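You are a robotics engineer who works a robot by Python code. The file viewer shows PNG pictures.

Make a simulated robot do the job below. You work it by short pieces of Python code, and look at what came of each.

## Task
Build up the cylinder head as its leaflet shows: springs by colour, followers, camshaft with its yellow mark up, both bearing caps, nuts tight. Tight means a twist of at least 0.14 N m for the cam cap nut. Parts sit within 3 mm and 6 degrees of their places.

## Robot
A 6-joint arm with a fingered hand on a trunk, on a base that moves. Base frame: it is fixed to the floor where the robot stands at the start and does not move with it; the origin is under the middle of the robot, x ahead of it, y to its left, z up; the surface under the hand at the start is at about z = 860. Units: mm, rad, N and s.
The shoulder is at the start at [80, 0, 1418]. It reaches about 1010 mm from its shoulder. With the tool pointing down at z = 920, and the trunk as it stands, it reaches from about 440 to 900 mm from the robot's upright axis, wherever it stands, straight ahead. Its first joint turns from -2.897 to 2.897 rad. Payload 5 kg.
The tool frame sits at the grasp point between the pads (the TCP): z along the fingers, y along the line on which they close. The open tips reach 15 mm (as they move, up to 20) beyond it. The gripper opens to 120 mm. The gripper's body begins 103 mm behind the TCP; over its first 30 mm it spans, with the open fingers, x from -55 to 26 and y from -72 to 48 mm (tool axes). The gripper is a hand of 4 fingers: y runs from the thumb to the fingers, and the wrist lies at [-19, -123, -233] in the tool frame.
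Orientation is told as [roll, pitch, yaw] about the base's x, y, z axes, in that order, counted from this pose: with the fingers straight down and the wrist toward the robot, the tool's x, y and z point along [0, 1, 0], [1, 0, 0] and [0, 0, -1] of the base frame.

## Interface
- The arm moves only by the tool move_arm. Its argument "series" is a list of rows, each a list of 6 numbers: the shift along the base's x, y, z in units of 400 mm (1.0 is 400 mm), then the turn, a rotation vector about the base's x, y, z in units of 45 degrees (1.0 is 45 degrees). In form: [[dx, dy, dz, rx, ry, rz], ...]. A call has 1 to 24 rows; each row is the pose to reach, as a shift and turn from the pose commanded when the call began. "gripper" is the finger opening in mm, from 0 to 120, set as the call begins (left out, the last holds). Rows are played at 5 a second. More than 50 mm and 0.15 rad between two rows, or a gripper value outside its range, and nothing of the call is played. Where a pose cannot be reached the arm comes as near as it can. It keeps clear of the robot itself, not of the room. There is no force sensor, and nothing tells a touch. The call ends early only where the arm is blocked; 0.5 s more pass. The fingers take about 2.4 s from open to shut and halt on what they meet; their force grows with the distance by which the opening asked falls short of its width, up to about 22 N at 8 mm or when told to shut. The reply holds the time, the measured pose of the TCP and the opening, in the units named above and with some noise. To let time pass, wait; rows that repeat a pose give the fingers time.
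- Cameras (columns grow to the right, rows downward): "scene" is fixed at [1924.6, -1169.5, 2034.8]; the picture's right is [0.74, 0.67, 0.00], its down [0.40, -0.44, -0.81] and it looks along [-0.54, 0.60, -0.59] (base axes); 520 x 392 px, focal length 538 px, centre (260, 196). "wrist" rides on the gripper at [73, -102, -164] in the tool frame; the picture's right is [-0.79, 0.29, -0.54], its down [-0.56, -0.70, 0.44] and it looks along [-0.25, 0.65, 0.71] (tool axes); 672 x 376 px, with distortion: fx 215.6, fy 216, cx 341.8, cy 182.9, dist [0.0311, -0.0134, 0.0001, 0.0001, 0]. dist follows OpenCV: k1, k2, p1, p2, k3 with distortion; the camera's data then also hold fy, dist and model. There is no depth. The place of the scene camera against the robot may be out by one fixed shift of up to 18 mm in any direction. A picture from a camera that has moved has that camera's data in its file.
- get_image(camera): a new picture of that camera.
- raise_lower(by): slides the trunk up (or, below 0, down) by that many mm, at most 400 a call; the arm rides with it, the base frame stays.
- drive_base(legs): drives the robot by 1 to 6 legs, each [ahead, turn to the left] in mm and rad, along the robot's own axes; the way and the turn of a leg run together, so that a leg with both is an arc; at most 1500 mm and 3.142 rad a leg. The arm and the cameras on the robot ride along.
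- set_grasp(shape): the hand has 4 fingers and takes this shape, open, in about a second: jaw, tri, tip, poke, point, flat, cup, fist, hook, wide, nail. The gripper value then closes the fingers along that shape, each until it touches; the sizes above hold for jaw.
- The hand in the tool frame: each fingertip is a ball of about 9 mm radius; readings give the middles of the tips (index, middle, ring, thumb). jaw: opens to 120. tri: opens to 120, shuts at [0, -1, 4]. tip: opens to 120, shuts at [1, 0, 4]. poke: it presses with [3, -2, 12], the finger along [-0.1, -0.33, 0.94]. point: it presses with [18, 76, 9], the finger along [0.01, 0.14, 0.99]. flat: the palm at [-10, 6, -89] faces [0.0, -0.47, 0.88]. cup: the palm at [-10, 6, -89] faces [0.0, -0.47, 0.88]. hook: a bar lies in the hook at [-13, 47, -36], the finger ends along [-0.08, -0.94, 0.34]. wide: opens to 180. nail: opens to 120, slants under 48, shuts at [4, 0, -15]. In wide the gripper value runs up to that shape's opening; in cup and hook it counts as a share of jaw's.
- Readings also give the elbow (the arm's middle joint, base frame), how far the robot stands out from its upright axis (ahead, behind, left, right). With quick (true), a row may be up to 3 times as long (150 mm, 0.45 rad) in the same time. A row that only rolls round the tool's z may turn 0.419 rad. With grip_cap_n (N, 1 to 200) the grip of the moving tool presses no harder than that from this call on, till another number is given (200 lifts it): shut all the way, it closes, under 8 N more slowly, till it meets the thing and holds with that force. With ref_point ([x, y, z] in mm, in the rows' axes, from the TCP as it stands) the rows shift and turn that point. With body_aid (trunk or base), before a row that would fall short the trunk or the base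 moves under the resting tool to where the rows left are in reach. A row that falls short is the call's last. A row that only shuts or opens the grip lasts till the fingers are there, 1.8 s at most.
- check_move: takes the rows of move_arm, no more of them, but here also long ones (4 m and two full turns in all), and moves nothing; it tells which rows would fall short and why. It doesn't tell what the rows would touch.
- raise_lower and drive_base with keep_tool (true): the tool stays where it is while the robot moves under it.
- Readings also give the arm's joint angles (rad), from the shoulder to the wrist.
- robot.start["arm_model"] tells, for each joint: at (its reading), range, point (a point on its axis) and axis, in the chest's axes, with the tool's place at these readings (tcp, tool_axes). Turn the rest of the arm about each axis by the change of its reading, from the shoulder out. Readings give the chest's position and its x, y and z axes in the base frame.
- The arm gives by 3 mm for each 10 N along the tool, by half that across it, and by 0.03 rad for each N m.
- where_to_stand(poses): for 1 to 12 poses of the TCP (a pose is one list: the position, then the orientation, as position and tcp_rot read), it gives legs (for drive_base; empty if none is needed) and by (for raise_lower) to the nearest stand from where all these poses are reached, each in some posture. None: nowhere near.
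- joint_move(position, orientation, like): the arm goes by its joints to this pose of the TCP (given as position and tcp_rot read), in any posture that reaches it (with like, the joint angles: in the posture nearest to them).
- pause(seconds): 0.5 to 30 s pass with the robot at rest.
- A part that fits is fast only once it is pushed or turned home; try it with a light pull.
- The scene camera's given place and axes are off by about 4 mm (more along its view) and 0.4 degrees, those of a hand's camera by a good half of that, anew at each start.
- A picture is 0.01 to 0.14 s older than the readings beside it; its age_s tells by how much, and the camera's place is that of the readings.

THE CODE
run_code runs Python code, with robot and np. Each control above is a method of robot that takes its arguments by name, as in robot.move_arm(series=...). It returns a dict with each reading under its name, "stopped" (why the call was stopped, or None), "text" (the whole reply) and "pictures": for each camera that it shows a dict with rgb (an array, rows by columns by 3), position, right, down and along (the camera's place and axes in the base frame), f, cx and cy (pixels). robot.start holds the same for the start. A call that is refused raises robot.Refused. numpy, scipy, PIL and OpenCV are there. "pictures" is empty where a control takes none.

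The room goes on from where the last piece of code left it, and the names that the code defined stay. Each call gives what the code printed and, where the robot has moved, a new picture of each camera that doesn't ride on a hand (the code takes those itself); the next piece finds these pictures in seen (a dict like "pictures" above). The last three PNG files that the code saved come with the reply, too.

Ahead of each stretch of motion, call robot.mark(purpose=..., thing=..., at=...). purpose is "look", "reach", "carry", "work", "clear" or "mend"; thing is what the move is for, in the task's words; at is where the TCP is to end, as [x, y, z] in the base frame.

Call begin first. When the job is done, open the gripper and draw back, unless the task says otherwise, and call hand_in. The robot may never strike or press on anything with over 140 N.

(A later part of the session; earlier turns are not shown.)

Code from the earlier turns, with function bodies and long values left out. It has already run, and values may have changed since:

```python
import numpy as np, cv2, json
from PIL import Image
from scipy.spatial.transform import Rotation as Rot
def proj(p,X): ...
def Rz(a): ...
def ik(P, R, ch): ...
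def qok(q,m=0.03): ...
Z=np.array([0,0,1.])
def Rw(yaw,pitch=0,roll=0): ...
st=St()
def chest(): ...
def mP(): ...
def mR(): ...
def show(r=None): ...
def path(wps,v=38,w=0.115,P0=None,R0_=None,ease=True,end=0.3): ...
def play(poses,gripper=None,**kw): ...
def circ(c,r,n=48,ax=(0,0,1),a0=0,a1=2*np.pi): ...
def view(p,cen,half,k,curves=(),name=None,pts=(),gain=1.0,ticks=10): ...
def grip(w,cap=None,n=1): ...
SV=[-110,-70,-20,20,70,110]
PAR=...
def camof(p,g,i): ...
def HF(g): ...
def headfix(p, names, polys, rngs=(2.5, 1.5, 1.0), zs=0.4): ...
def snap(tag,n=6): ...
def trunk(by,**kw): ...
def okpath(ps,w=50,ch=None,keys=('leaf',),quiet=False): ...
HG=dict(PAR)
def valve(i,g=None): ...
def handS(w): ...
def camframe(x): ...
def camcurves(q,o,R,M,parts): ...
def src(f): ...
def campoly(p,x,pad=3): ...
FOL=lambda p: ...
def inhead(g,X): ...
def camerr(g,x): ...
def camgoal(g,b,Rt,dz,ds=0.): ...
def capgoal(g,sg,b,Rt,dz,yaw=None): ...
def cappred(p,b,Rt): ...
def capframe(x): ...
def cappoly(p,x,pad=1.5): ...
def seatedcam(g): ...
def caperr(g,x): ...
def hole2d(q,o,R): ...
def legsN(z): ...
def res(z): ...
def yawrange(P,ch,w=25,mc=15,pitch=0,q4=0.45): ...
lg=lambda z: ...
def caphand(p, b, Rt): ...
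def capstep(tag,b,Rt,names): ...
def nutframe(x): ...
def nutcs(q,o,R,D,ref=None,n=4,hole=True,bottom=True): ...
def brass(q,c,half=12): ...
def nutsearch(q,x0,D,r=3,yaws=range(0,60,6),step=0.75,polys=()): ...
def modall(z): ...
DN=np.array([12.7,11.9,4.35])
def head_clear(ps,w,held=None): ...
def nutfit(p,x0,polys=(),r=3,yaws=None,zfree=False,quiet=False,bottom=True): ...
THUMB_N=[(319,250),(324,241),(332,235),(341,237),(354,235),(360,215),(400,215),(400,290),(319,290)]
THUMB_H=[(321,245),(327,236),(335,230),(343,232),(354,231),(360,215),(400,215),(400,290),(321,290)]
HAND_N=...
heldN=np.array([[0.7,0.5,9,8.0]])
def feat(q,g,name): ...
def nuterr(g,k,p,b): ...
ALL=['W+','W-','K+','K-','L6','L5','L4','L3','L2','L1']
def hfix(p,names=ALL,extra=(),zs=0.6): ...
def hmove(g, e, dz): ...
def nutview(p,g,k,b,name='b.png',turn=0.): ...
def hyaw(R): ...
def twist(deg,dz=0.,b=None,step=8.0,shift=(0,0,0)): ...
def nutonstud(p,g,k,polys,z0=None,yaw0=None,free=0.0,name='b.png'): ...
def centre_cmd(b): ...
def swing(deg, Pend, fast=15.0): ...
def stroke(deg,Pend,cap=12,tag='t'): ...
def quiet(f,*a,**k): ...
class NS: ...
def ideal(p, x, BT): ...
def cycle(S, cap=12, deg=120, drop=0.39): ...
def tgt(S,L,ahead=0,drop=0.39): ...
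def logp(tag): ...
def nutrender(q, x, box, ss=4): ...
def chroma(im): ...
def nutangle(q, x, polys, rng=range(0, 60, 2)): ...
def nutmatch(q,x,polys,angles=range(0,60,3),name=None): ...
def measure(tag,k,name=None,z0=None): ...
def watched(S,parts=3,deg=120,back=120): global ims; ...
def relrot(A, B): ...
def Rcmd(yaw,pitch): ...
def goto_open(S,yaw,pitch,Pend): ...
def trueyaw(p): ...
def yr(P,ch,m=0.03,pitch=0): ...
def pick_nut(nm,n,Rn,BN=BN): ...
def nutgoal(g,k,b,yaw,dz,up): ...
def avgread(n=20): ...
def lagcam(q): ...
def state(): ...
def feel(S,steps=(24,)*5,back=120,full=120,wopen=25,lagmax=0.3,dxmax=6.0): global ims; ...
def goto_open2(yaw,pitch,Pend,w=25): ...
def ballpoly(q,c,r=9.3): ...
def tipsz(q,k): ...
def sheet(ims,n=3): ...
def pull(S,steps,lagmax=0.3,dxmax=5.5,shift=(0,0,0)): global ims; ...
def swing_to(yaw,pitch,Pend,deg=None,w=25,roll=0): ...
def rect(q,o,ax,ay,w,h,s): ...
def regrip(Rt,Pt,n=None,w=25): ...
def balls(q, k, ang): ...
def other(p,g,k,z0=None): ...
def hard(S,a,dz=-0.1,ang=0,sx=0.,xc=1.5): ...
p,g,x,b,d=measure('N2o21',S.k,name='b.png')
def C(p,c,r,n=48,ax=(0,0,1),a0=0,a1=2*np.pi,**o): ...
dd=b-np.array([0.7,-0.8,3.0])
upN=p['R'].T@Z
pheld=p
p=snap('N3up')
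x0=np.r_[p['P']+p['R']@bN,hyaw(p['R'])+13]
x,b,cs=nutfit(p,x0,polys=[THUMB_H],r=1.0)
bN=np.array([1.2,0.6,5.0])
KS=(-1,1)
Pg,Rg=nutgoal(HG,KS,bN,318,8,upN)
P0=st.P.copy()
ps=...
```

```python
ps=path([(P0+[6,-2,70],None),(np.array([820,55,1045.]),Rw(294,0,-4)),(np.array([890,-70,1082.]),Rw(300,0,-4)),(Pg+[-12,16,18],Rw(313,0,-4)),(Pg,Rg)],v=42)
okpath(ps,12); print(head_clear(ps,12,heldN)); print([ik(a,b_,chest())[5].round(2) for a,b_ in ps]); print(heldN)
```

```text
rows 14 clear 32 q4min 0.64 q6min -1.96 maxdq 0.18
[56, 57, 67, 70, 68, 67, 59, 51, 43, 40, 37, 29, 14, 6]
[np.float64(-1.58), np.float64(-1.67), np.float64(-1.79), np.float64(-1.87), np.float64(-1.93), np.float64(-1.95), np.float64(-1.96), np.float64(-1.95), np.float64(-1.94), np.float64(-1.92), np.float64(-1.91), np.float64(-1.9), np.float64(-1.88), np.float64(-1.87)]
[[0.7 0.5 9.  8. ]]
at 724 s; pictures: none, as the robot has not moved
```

```python
assert all(qok(ik(a,b_,chest())) for a,b_ in ps)
play(ps); show()
p=snap('N3over'); g=hfix(p); x,b,cs=nutfit(p,np.r_[p['P']+p['R']@bN,hyaw(p['R'])+14],polys=[THUMB_H],r=1.0); e=nuterr(g,KS,p,bN); nutview(p,g,KS,bN,turn=14)
Image.fromarray(cv2.resize(p['rgb'],None,fx=2,fy=2,interpolation=cv2.INTER_CUBIC)).save('a.png')
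```

```text
t 727.2 stop None pos [986.0, -207.4, 1058.0] rot [ -4.01  -0.4  -42.23] w 4.6 err [ 2.01  0.69 -3.4 ] [ 0.17  0.07 -0.27] chest [1413.7  346.4   -2.1 1496.8]
  tips [[2.9, 12.7, 6.1], [-11.5, -2.8, -69.0], [-33.4, -5.0, -78.5], [2.2, -12.8, 3.8]] q [0.34, 0.712, 0.0, 1.204, 0.688, -1.868, -1.501]
res [('N3over', 42, 0.27)]
head [953.18, -60.22, 944.76, 3.97]
nut [ 987.79 -206.97 1052.93  323.12] res 0.267 42 | tool [1.87 1.   4.96] turn in hand 5.3
  nut bottom - stud top (s,b,z) [ 0.39 -0.96  8.6 ]
Traceback (most recent call last):
  File "code265", line 3, in <module>
    p=snap('N3over'); g=hfix(p); x,b,cs=nutfit(p,np.r_[p['P']+p['R']@bN,hyaw(p['R'])+14],polys=[THUMB_H],r=1.0); e=nuterr(g,KS,p,bN); nutview(p,g,KS,bN,turn=14)
                                                                                                                                      ~~~~~~~^^^^^^^^^^^^^^^^^^^
  File "code161", line 6, in nutview
    a=view(p,(332,230),(26,28),13,cs,None,gain=1.5); b_=view(p,(332,230),(26,28),13,[],None,gain=1.5); Image.fromarray(np.hstack([a,b_])).save(name)
  File "code15", line 18, in view
    for a in uv: cv2.circle(im,(int(a[0]*16),int(a[1]*16)),16,cols[i%6],-1,cv2.LINE_AA,4)
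                 ~~~~~~~~~~^^^^^^^^^^^^^^^^^^^^^^^^^^^^^^^^^^^^^^^^^^^^^^^^^^^^^^^^^^^^^^
cv2.error: OpenCV(4.12.0) :-1: error: (-5:Bad argument) in function 'circle'
> Overload resolution failed:
>  - Can't parse 'center'. Sequence item with index 0 has a wrong type
>  - Can't parse 'center'. Sequence item with index 0 has a wrong type
at 727 s; pictures: scene
```

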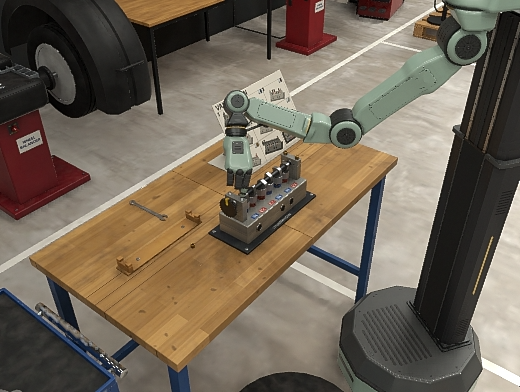

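```python
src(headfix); print(ALL)
def front(p,X): 
    X=np.array(X); v=X-np.array(p['position']); return X[(v@np.array(p['along']))>0.45*np.linalg.norm(v,axis=1)]
def nutview(p,g,k,b,name='b.png',turn=0.):
    q=camof(p,g,p['id']); hy=hyaw(p['R']); sn='S'+('+' if k[0]>0 else '-')+('+' if k[1]>0 else '-')
    H=HF(g); capl=np.array([H(k[0]*150+s_,b_,79.4) for s_ in (-11,11) for b_ in np.linspace(-36,36,37)]+[H(k[0]*150+s_,b_,79.4) for b_ in (-36,36) for s_ in np.linspace(-11,11,12)])
    cs=[capl,feat(q,g,sn)[2][1],np.concatenate([c[1] for c in nutcs(p,*nutframe(np.r_[p['P']+p['R']@b,hy+turn]),DN)])]
    a=view(p,(328,230),(26,28),13,cs,None,gain=1.5); b_=view(p,(328,230),(26,28),13,[],None,gain=1.5); Image.fromarray(np.hstack([a,b_])).save(name)
nutview(p,g,KS,bN,turn=10)
q=camof(p,g,p['id']); Image.fromarray(view(p,(336,188),(335,187),2,[front(p,np.concatenate([c[1] for n in ALL for c in feat(q,g,n)]))],None)).save('a.png')
```

```text
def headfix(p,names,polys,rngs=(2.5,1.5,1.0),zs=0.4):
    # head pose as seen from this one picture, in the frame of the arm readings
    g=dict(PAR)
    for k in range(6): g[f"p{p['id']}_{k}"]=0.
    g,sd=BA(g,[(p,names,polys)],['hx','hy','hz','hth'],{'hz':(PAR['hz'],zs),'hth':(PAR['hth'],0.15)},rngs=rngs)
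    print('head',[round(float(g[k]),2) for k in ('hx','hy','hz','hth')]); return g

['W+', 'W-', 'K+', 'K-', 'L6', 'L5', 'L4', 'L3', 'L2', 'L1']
at 727 s; pictures: b.png, a.png
```

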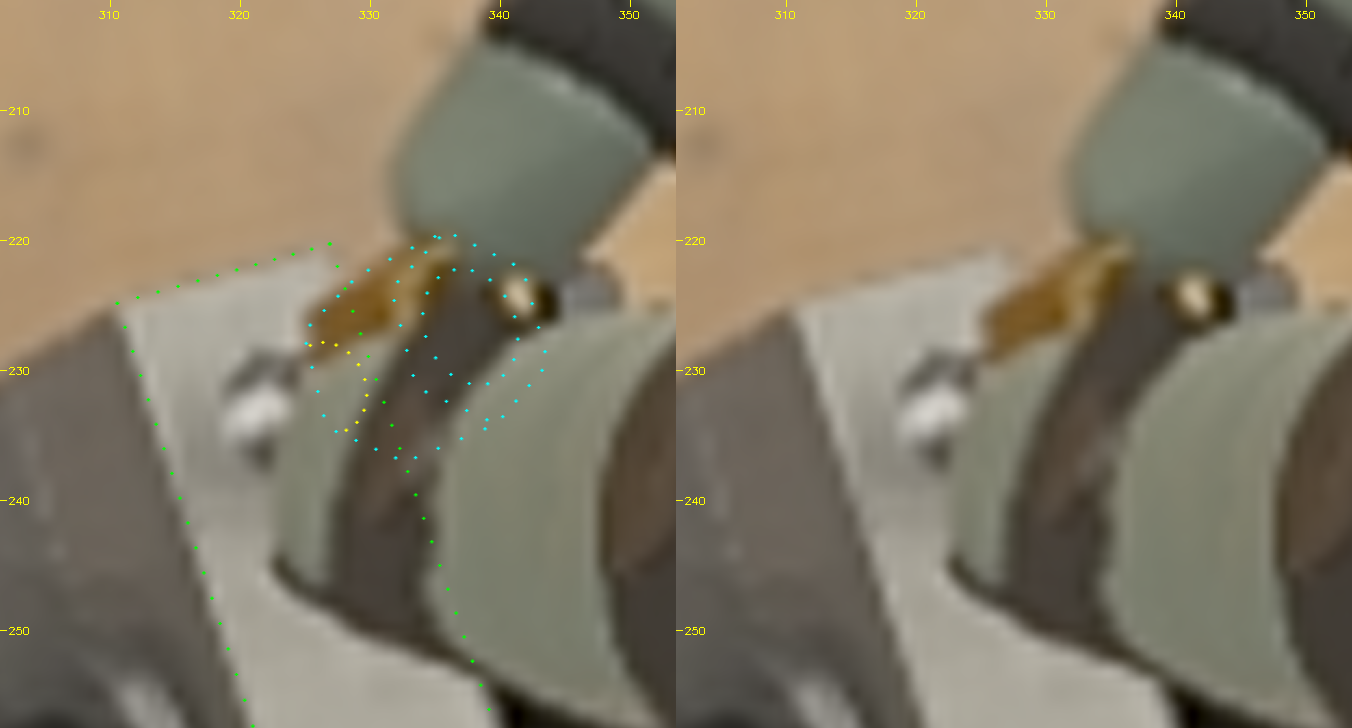

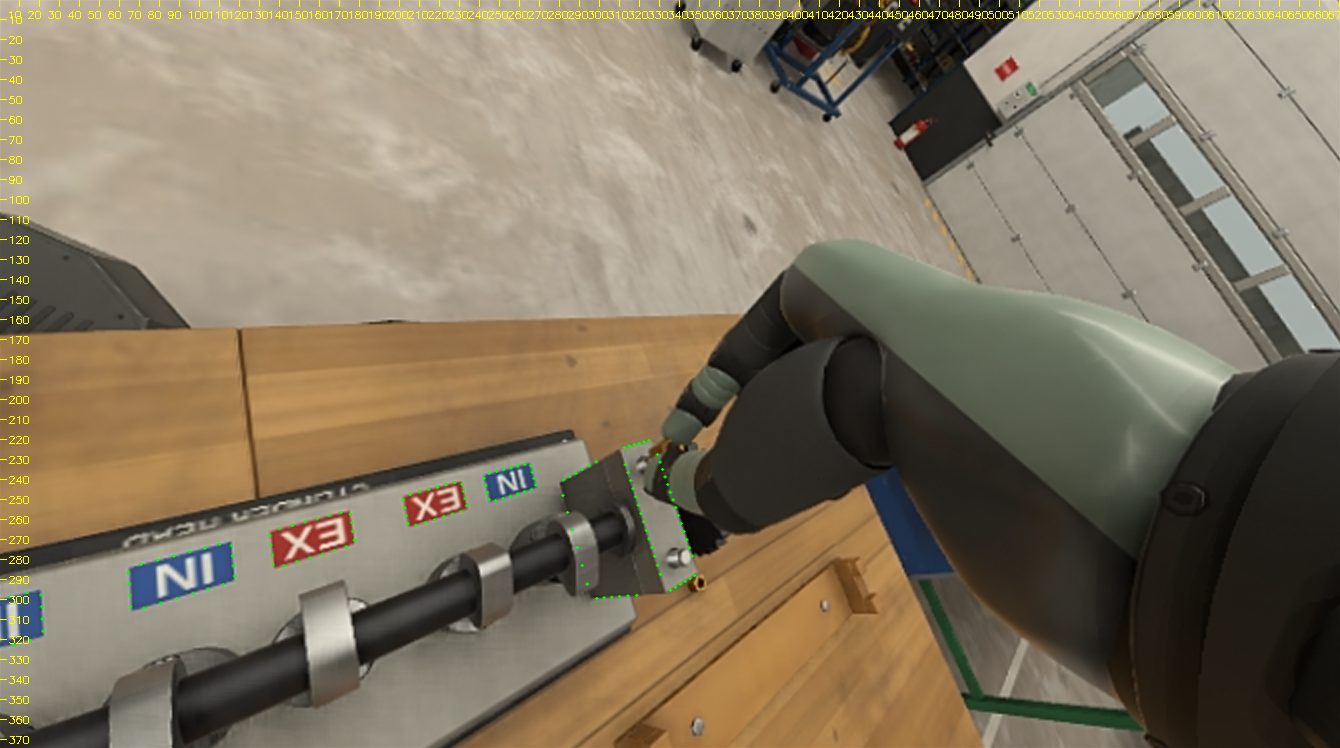

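```python
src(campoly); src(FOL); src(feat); print(HAND_N)
pl=campoly(p,seatedcam(HG),pad=1); print([np.round(np.r_[np.min(a,0),np.max(a,0)]) for a in pl]); print([np.round(np.r_[np.min(a,0),np.max(a,0)]) for a in FOL(p)])
```

```text
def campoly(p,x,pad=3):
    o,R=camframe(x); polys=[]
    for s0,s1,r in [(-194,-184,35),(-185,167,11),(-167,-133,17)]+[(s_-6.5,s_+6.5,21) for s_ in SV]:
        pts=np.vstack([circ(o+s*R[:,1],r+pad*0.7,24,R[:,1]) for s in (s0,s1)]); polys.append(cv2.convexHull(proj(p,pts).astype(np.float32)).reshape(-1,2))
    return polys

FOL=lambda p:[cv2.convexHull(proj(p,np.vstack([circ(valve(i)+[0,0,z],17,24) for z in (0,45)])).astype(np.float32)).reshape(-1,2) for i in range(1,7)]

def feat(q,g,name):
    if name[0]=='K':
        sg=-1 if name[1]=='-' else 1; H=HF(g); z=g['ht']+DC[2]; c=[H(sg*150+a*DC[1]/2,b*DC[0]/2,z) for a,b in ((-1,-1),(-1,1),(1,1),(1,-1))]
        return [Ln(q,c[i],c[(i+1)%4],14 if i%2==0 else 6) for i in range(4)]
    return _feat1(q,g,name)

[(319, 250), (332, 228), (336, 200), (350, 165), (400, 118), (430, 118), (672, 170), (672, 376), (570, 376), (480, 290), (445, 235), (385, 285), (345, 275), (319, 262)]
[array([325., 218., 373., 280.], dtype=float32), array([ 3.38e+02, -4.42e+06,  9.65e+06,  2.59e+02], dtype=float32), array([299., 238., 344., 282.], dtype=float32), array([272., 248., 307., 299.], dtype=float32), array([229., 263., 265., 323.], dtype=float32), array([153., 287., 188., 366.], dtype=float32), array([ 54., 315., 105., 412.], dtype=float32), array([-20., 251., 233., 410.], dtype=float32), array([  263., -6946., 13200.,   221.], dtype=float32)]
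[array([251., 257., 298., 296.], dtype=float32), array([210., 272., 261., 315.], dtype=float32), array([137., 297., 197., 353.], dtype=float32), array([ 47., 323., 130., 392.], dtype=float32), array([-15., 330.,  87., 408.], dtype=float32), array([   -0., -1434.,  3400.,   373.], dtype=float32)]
at 727 s; pictures: none, as the robot has not moved
```

```python
def hull_(p,pts):
    pts=front(p,pts)
    return np.array([[-50,-50],[-49,-50],[-50,-49]],np.float32) if len(pts)<3 else cv2.convexHull(proj(p,pts).astype(np.float32)).reshape(-1,2)
def campoly(p,x,pad=3):
    o,R=camframe(x); polys=[]
    for s0,s1,r in [(-194,-184,35),(-185,167,11),(-167,-133,17)]+[(s_-6.5,s_+6.5,21) for s_ in SV]:
        polys.append(hull_(p,np.vstack([circ(o+s*R[:,1],r+pad*0.7,24,R[:,1]) for s in np.linspace(s0,s1,2+int((s1-s0)/20))])))
    return polys
FOL=lambda p:[hull_(p,np.vstack([circ(valve(i)+[0,0,z],17,24) for z in (0,45)])) for i in range(1,7)]
def seen_names(p,names=ALL):
    g0=dict(PAR); out=[]
    for n in names:
        X=np.concatenate([c[1] for c in feat(p,g0,n)]) if feat(p,g0,n) else np.zeros((0,3))
        if len(X) and len(front(p,X))==len(X): out.append(n)
    return out
def hfix(p,names=ALL,extra=(),zs=1.5): return headfix(p,seen_names(p,names),campoly(p,seatedcam(HG),pad=1)[3:]+[HAND_N]+FOL(p)+list(extra),rngs=(3,2,1.5,1.0),zs=zs)
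print(seen_names(p)); g=hfix(p); e=nuterr(g,KS,p,bN); g2=hfix(p,zs=0.6); e=nuterr(g2,KS,p,bN); nutview(p,g,KS,bN,turn=10)
```

```text
['W-', 'K-', 'L4', 'L3', 'L2', 'L1']
res [('N3over', 118, 0.11)]
head [953.36, -60.3, 944.02, 3.88]
  nut bottom - stud top (s,b,z) [ 0.52 -0.88  9.35]
res [('N3over', 117, 0.2)]
head [953.31, -60.24, 944.45, 3.89]
  nut bottom - stud top (s,b,z) [ 0.46 -0.86  8.92]
at 727 s; pictures: b.png
```

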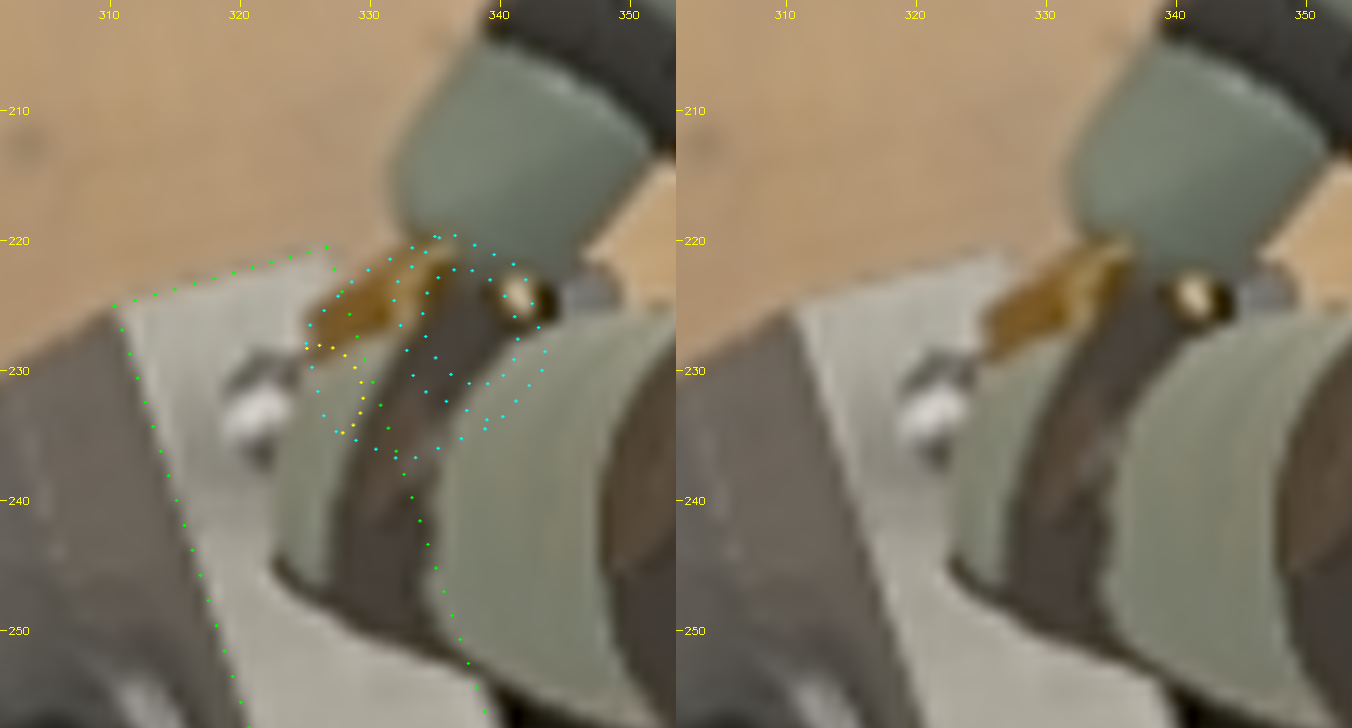

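```python
bN=np.array([1.55,0.8,5.0]); e=nuterr(g,KS,p,bN)
d=hmove(g,e*[.9,.9,1],2.0); P0=st.P.copy(); print(d)
play([(P0+d*t,st.R) for t in (0.3,0.75,1)]); show()
p=snap('N3low'); g=hfix(p); x,b,cs=nutfit(p,np.r_[p['P']+p['R']@bN,hyaw(p['R'])+8],polys=[THUMB_H],r=1.0); e=nuterr(g,KS,p,bN); nutview(p,g,KS,bN,turn=8)
```

```text
nut bottom - stud top (s,b,z) [ 0.62 -0.49  9.32]
[ 0.48 -0.53 -7.32]
t 728.0 stop None pos [986.5, -209.5, 1051.3] rot [ -4.13  -0.4  -42.23] w 4.6 err [ 2.03 -0.88 -2.78] [ 0.08  0.15 -0.27] chest [1413.7  346.4   -2.1 1496.8]
  tips [[2.9, 12.7, 6.1], [-11.5, -2.8, -69.0], [-33.4, -5.0, -78.5], [2.2, -12.8, 3.8]] q [0.34, 0.707, 0.0, 1.194, 0.686, -1.854, -1.511]
res [('N3low', 115, 0.2)]
head [953.63, -62.38, 944.34, 3.95]
nut [ 988.28 -209.13 1046.21  323.7 ] res 0.259 43 | tool [1.83 1.04 4.98] turn in hand 5.9
  nut bottom - stud top (s,b,z) [ 0.53 -0.47  2.3 ]
at 728 s; pictures: scene, b.png
```

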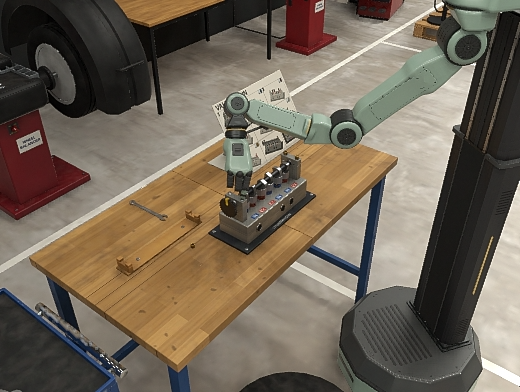

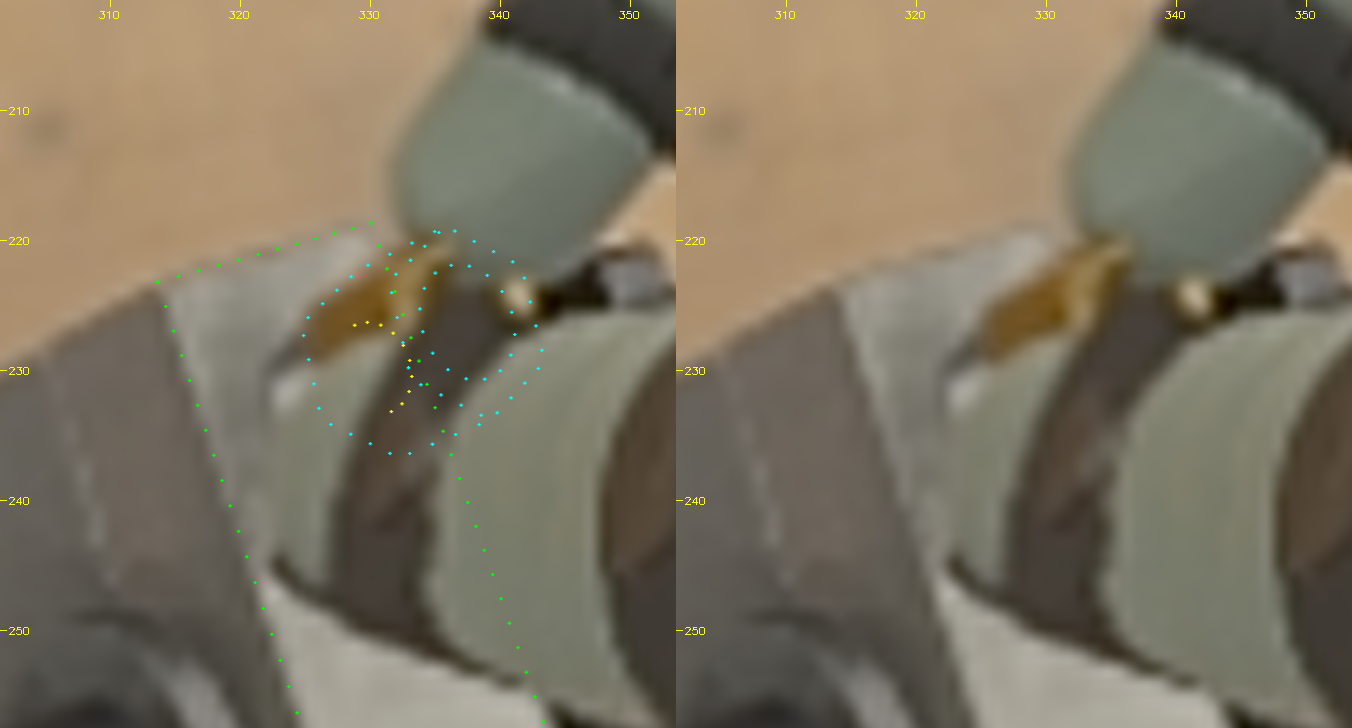

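```python
def nuterr(g,k,p,b):
    e=inhead(g,p['P']+p['R']@b+DN[1]*(-p['R']@upN))-[k[0]*150,k[1]*24,87.7]; print('  nut bottom - stud top (s,b,z)',e.round(2)); return e
print(p['R']@upN); bN=np.array([1.65,0.9,5.0]); e=nuterr(g,KS,p,bN)
d=hmove(g,e*[.85,.85,1],-4.3); P0=st.P.copy(); print(d)
ps=[(P0+np.r_[d[:2]*a,d[2]*b_],st.R) for a,b_ in [(0.8,0.15),(1,0.45),(1,0.8),(1,1)]]
play(ps); show()
p=snap('N3in'); g=hfix(p); e=nuterr(g,KS,p,bN); nutview(p,g,KS,bN,turn=8)
```

```text
[0. 0. 1.]
  nut bottom - stud top (s,b,z) [1.16 0.22 2.26]
[-0.12 -1.   -6.56]
t 729.2 stop None pos [987.1, -209.7, 1047.4] rot [ -4.18  -0.23 -42.34] w 4.7 err [ 2.75 -0.09 -0.11] [ 0.16  0.31 -0.39] chest [1413.5  346.2   -2.1 1496.8]
  tips [[2.9, 12.7, 6.1], [-11.5, -2.8, -69.0], [-33.4, -5.0, -78.5], [0.5, -12.5, 3.3]] q [0.34, 0.703, 0.0, 1.183, 0.684, -1.841, -1.52]
res [('N3in', 114, 0.19)]
head [954.52, -61.69, 946.22, 3.92]
  nut bottom - stud top (s,b,z) [ 0.32 -0.1  -3.53]
at 729 s; pictures: scene, b.png
```

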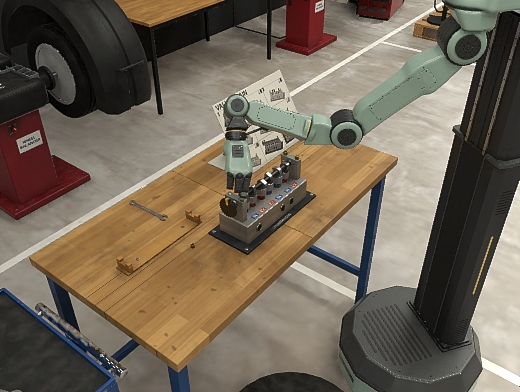

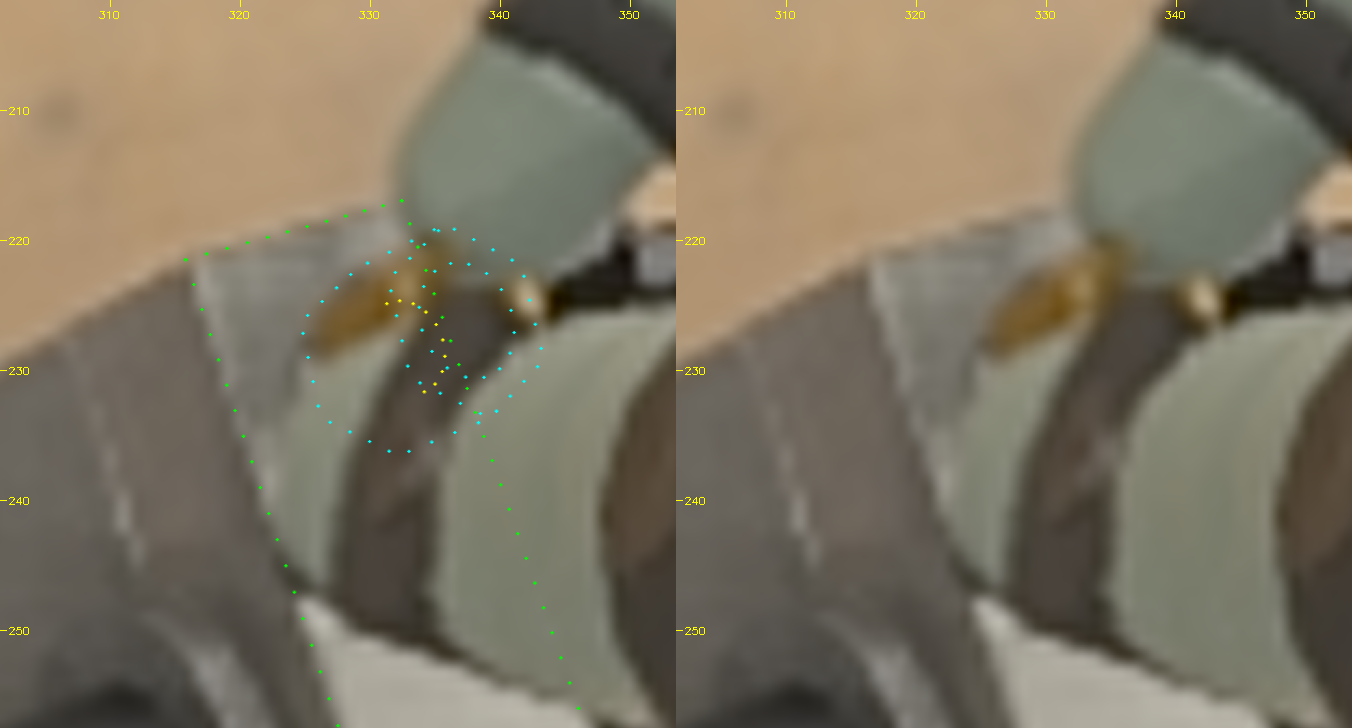

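```python
def twist2(deg,dz,b,roll0,roll1,step=8.0,shift=(0,0,0)):
    n=int(np.ceil(abs(deg)/step))+2; w=np.ones(n); w[[0,-1]]=0.4; w[[1,-2]]=0.8
    while abs(deg)/w.sum()>step: n+=1; w=np.ones(n); w[[0,-1]]=0.4; w[[1,-2]]=0.8
    f=np.cumsum(w)/w.sum(); c=st.P+st.R@b; y0=hyaw(st.R); out=[]
    Rend=Rw(y0+deg,0,roll1); D=Rot.from_matrix((Rz(np.radians(deg))@st.R).T@Rend).as_rotvec()
    for t in f:
        R=Rz(np.radians(deg*t))@st.R@Rot.from_rotvec(D*t).as_matrix(); out.append((c-R@b+[0,0,dz*t]+np.array(shift)*t,R))
    return out
y0=hyaw(st.R); ps=twist2(150-y0,-0.6,np.array([1.2,0.5,5.0]),-4,0)
okpath(ps,12); print(all(qok(ik(a,b_,chest())) for a,b_ in ps)); print(head_clear(ps,8)); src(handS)
```

```text
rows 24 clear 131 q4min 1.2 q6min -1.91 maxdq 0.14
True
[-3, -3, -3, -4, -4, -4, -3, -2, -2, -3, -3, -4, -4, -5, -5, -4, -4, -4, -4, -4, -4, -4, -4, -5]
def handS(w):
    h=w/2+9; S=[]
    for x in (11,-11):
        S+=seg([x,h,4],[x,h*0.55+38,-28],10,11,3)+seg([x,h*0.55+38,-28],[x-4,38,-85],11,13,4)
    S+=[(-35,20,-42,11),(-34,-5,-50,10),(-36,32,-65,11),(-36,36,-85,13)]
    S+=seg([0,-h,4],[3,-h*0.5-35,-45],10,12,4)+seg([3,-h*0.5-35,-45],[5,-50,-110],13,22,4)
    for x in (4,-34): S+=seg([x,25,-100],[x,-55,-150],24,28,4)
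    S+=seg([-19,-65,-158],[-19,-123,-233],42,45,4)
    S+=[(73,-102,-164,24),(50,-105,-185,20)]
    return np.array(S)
at 729 s; pictures: none, as the robot has not moved
```

```python
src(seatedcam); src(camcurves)
def sproc(P,R,w,s0=-193,s1=-185,rad=33.5,zc=59.5):
    Hs=handS(w); X=Hs[:,:3]@R.T+P; L=np.array([inhead(HG,a) for a in X]); ds=np.maximum(np.maximum(s0-L[:,0],L[:,0]-s1),0); dr=np.maximum(np.hypot(L[:,1],L[:,2]-zc)-rad,0)
    c=np.hypot(ds,dr)-Hs[:,3]; return round(c.min(),1)
for k in ((-1,1),(-1,-1)):
    for w in (25,21,8):
        print(k,w,[(y,float(sproc(HF(HG)(-150,k[1]*24,79.4+15),Rw(y,0),w))) for y in range(150,345,15)])
    print(' deep',[(y,float(sproc(HF(HG)(-150,k[1]*24,79.4+13.3),Rw(y,-4),21))) for y in range(240,305,10)])
```

```text
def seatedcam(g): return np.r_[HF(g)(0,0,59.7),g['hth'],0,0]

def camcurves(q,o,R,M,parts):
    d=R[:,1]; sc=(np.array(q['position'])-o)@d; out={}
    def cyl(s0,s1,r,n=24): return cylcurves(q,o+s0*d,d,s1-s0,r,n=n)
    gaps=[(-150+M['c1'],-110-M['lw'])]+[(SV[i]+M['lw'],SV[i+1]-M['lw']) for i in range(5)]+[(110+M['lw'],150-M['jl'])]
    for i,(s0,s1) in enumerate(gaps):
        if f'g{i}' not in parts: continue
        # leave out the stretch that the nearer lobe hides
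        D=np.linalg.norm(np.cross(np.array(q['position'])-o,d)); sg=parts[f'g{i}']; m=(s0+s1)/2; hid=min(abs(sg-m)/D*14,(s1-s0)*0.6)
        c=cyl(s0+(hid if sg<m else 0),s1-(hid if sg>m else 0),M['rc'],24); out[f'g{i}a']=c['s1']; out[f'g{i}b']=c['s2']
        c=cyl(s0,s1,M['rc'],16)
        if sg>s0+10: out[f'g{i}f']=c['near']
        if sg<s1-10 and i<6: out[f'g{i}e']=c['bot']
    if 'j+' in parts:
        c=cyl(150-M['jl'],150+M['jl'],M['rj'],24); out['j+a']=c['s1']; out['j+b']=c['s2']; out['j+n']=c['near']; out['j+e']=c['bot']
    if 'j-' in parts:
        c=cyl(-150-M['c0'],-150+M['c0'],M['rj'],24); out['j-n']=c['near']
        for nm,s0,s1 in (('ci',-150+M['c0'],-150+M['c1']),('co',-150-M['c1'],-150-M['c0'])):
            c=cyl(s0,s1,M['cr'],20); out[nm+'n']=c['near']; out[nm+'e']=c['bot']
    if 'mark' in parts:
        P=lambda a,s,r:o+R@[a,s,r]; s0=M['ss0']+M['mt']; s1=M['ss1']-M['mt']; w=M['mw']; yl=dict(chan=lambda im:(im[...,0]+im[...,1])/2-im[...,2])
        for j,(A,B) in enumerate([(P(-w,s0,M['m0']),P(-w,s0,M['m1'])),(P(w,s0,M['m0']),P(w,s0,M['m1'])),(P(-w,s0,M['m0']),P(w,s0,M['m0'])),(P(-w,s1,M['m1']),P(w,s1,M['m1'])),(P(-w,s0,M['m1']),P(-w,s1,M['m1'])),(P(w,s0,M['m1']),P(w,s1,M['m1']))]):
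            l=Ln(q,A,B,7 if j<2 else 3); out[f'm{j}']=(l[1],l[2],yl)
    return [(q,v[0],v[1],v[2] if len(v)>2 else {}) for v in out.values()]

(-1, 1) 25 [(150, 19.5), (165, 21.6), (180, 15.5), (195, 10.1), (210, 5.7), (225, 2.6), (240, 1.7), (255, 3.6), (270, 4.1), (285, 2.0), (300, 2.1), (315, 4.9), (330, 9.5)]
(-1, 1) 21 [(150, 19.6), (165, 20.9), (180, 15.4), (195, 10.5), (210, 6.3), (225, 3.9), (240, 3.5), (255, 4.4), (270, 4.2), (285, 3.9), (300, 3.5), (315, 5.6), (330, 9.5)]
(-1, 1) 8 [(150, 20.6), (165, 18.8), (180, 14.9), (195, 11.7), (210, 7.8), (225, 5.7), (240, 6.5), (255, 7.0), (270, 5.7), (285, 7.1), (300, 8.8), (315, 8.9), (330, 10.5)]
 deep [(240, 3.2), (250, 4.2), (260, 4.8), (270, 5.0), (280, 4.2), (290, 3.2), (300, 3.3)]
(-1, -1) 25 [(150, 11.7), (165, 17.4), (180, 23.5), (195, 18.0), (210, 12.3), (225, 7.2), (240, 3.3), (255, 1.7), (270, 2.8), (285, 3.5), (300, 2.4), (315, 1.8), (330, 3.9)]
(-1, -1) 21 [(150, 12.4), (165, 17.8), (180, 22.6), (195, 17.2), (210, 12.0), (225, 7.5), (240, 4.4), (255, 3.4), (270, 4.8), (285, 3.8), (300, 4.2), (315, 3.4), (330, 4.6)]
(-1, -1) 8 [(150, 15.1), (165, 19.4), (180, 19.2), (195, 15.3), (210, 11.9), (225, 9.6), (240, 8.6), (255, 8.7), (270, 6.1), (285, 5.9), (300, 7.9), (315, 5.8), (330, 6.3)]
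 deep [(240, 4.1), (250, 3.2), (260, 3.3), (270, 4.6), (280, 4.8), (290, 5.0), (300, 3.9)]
at 729 s; pictures: none, as the robot has not moved
```

```python
WO=20.5
robot.mark(purpose='work',thing='cam cap nut',at=[float(v) for v in ps[-1][0]])
pin=p; gin=g; flats0=hyaw(p['R'])+7
ims=[]; play(ps); q=logp('N3t1')
S=NS(); S.nm='N3'; S.k=KS; S.i=1; S.BT=np.array([0.7,-0.3,1.3]); S.turn=168; S.log=[]; S.Ls=[]; S.Le=[]
print(tipsz(q,KS)); gq=quiet(hfix,q); nutview(q,gq,KS,bN,turn=8)
```

```text
N3t1 tips [ 2.9 12.7  6.1] [  0.5 -12.5   3.3] w 5.6 yaw 149.83 yaw err -0.17 err [ 2.3  0.8 -1.5]
[array([  5.7, -10.6,  14.6]), array([-6.5, 11.6, 17.3])]
at 734 s; pictures: scene, b.png
```

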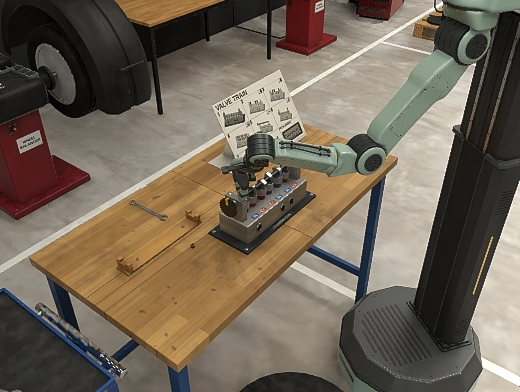

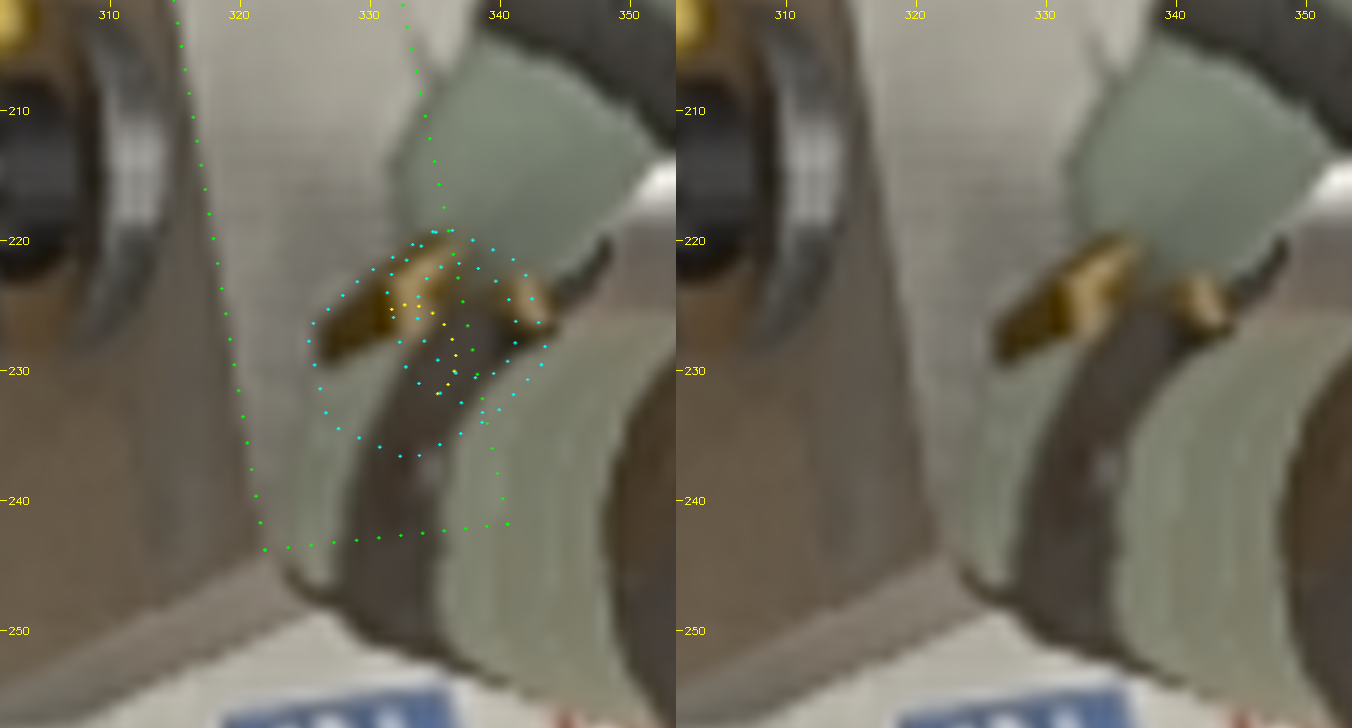

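```python
THUMB_M=[(a+0.5,b_-2) for a,b_ in THUMB_N]
def measure(tag,k,name=None,z0=None):
    p=snap(tag,4); g=quiet(hfix,p); x,b,d=quiet(nutonstud,p,g,k,[THUMB_M],name=name,z0=z0)
    a,dd,sc,_,_=nutmatch(p,x,[THUMB_M],angles=range(0,60,5)); d[1]=a; x[3]=a
    cap=p['P'][2]-(g['hz']+79.4); p['overcap']=cap; p['g']=g; t=np.array(p['tips'])
    print(f"  {tag}: gap {d[0]:.2f} angle {d[1]%60:.1f} tool {b.round(2)} in hand {(d[1]-hyaw(p['R'])+30)%60-30:.1f} TCP over cap {cap:.1f} (cmd z {p['cP'][2]:.1f}) tips y {t[0,1]} {t[3,1]}")
    return p,g,x,b,d
grip(WO); p,g,x,b,d=measure('N3o1',KS,name='b.png')
S.Le.append(np.r_[ideal(p,x,S.BT),S.turn]); S.log.append((1,d[0],x[2],d[1]%60)); print(S.Le, st.P)
xs=HF(gin)(-150,24,79.4+DN[1]+d[0]); print(ideal(pin,np.r_[xs,0],S.BT))
print(yr(mP(),chest()), [ik(st.P,Rw(y,0),chest()).round(2)[[3,5]] for y in (150,300,315,330)])
```

```text
N3o1: gap 4.62 angle 35.7 tool [2.27 0.07 1.77] in hand 5.9 TCP over cap 18.3 (cmd z 1046.8) tips y 20.4 -20.5
[array([ 985.24, -209.74, 1046.38,  168.  ])] [ 986.35 -208.57 1046.85]
[ 985.79 -210.25 1043.61]
(142, 354, 212) [array([ 1.35, -1.91]), array([ 1.3 , -1.76]), array([ 1.13, -1.85]), array([ 0.93, -1.92])]
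at 736 s; pictures: scene, b.png
```

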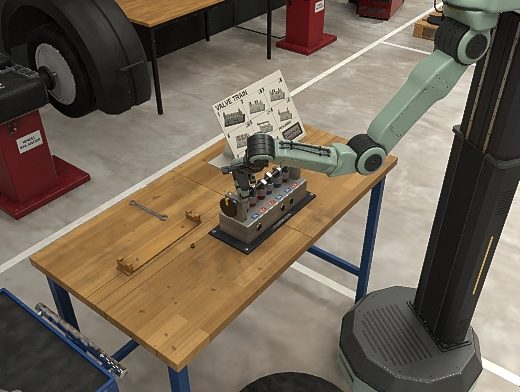

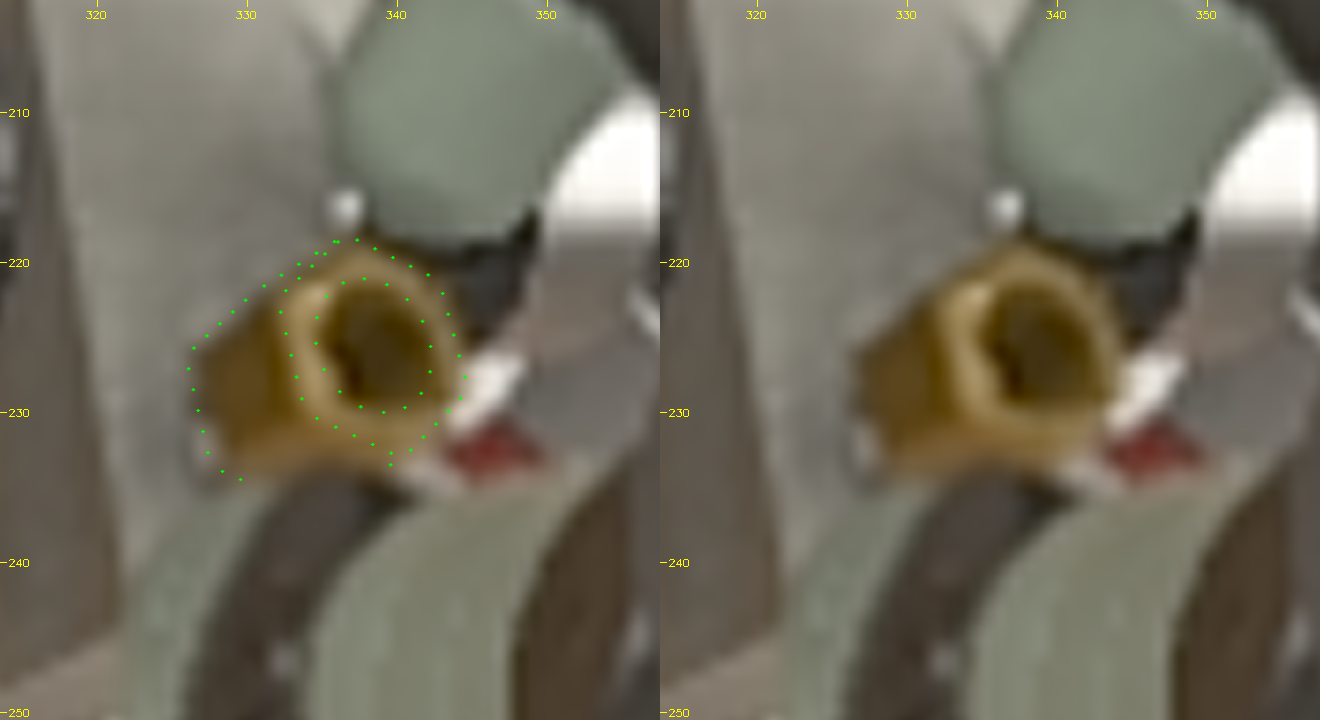

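```python
S.zs=[1054.1-27.5]; S.ze=[p['cP'][2]-p['overcap']]; S.Ls=[np.r_[985.8,-210.0,0,0]]; S.g0=4.9
def over(S,turn,floor=15.6): return max(floor,S.g0-turn*1.25/360+11.9+1.5)
def aim(S,L,zl,turn,floor=15.6): return np.r_[np.array(L[-5:])[:,:2].mean(0),np.mean(zl[-6:])+over(S,turn,floor)]
def cycle2(S,deg=180,back=180,cap=12,fast=11.0):
    S.i+=1
    ps=swing(back,aim(S,S.Ls,S.zs,S.turn),fast=fast); assert all(qok(ik(a,b_,chest())) for a,b_ in ps); play(ps)
    p,g,x,b,d=measure(f'{S.nm}s{S.i}',S.k); S.Ls.append(np.r_[ideal(p,x,S.BT),S.turn]); S.zs.append(p['cP'][2]-p['overcap']); ih0=(d[1]-hyaw(p['R'])+30)%60-30
    if not (-3<ih0<24) or np.hypot(b[0]-S.BT[0],b[1]-S.BT[1])>2.6 or p['overcap']<14.3: print('  odd start'); return None
    grip(0,cap=cap); ps=twist(-deg,0,b=np.zeros(3),step=8.3,shift=aim(S,S.Le,S.ze,S.turn+deg)-st.P); assert len(ps)<=24 and all(qok(ik(a,b_,chest())) for a,b_ in ps)
    play(ps); lag,dx,dy=state(); print(f'     turned: lag {lag:.2f} dx {dx:.1f} dy {dy:.1f} err',(mP()-st.P).round(1)); snap(f'{S.nm}t{S.i}',2)
    grip(WO); S.turn+=deg
    p,g,x,b,d=measure(f'{S.nm}o{S.i}',S.k,name='b.png'); S.Le.append(np.r_[ideal(p,x,S.BT),S.turn]); S.ze.append(p['cP'][2]-p['overcap']); S.log.append((S.i,d[0],x[2],d[1]%60)); S.d=d
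    return (d[1]-hyaw(p['R'])+30)%60-30
print(cycle2(S)); print(np.round(S.Ls,1),np.round(S.zs,1),np.round(S.ze,1))
```

```text
N3s2: gap 4.71 angle 41.1 tool [ 0.29 -0.56  1.38] in hand 11.2 TCP over cap 18.0 (cmd z 1044.3) tips y 19.1 -19.9
     turned: lag 0.00 dx 2.7 dy 26.0 err [ 2.   0.8 -4.2]
  N3o2: gap 4.57 angle 35.1 tool [-0.44  0.3   2.65] in hand 4.9 TCP over cap 19.1 (cmd z 1045.7) tips y 19.2 -20.4
4.851772274302007
[[ 985.8 -210.     0.     0. ]
 [ 985.4 -210.2 1044.2  168. ]] [1026.6 1026.3] [1028.6 1026.5]
at 748 s; pictures: scene, b.png
```

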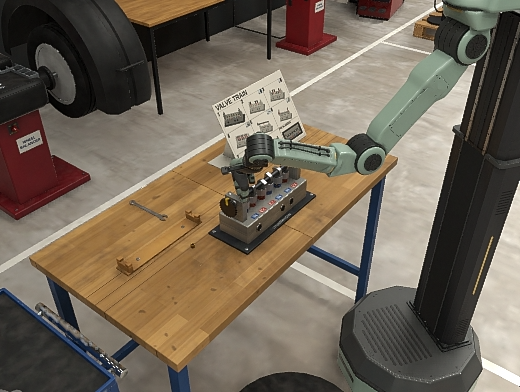

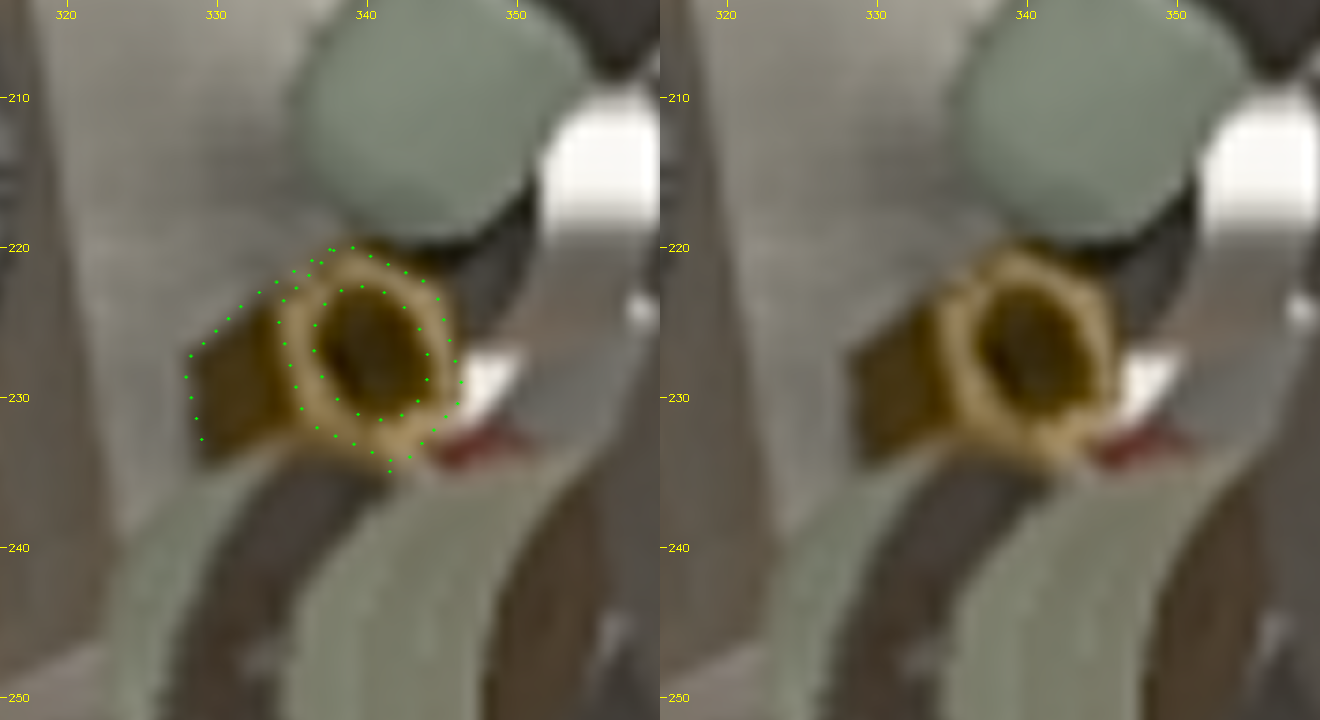

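```python
for _ in range(2):
    a=cycle2(S)
    if a is None or not -5<a<20: break
print(np.round(S.zs,1),np.round(S.ze,1))
```

```text
N3s3: gap 3.76 angle 39.3 tool [1.4  0.17 0.25] in hand 9.4 TCP over cap 15.9 (cmd z 1043.6) tips y 19.2 -20.4
     turned: lag -0.23 dx 2.4 dy 27.5 err [ 1.7  1.7 -2.7]
  N3o3: gap 3.16 angle 36.3 tool [ 1.37 -0.17  0.97] in hand 6.3 TCP over cap 16.0 (cmd z 1044.0) tips y 19.7 -19.8
  N3s4: gap 3.34 angle 36.2 tool [ 1.31 -0.07  1.49] in hand 6.5 TCP over cap 16.7 (cmd z 1043.3) tips y 19.7 -19.8
     turned: lag -0.11 dx 3.2 dy 25.7 err [ 1.8  0.7 -2.6]
  N3o4: gap 2.71 angle 36.9 tool [0.22 0.34 1.44] in hand 6.8 TCP over cap 16.0 (cmd z 1043.5) tips y 20.2 -21.3
[1026.6 1026.3 1027.6 1026.6] [1028.6 1026.5 1028.  1027.5]
at 773 s; pictures: scene, b.png
```

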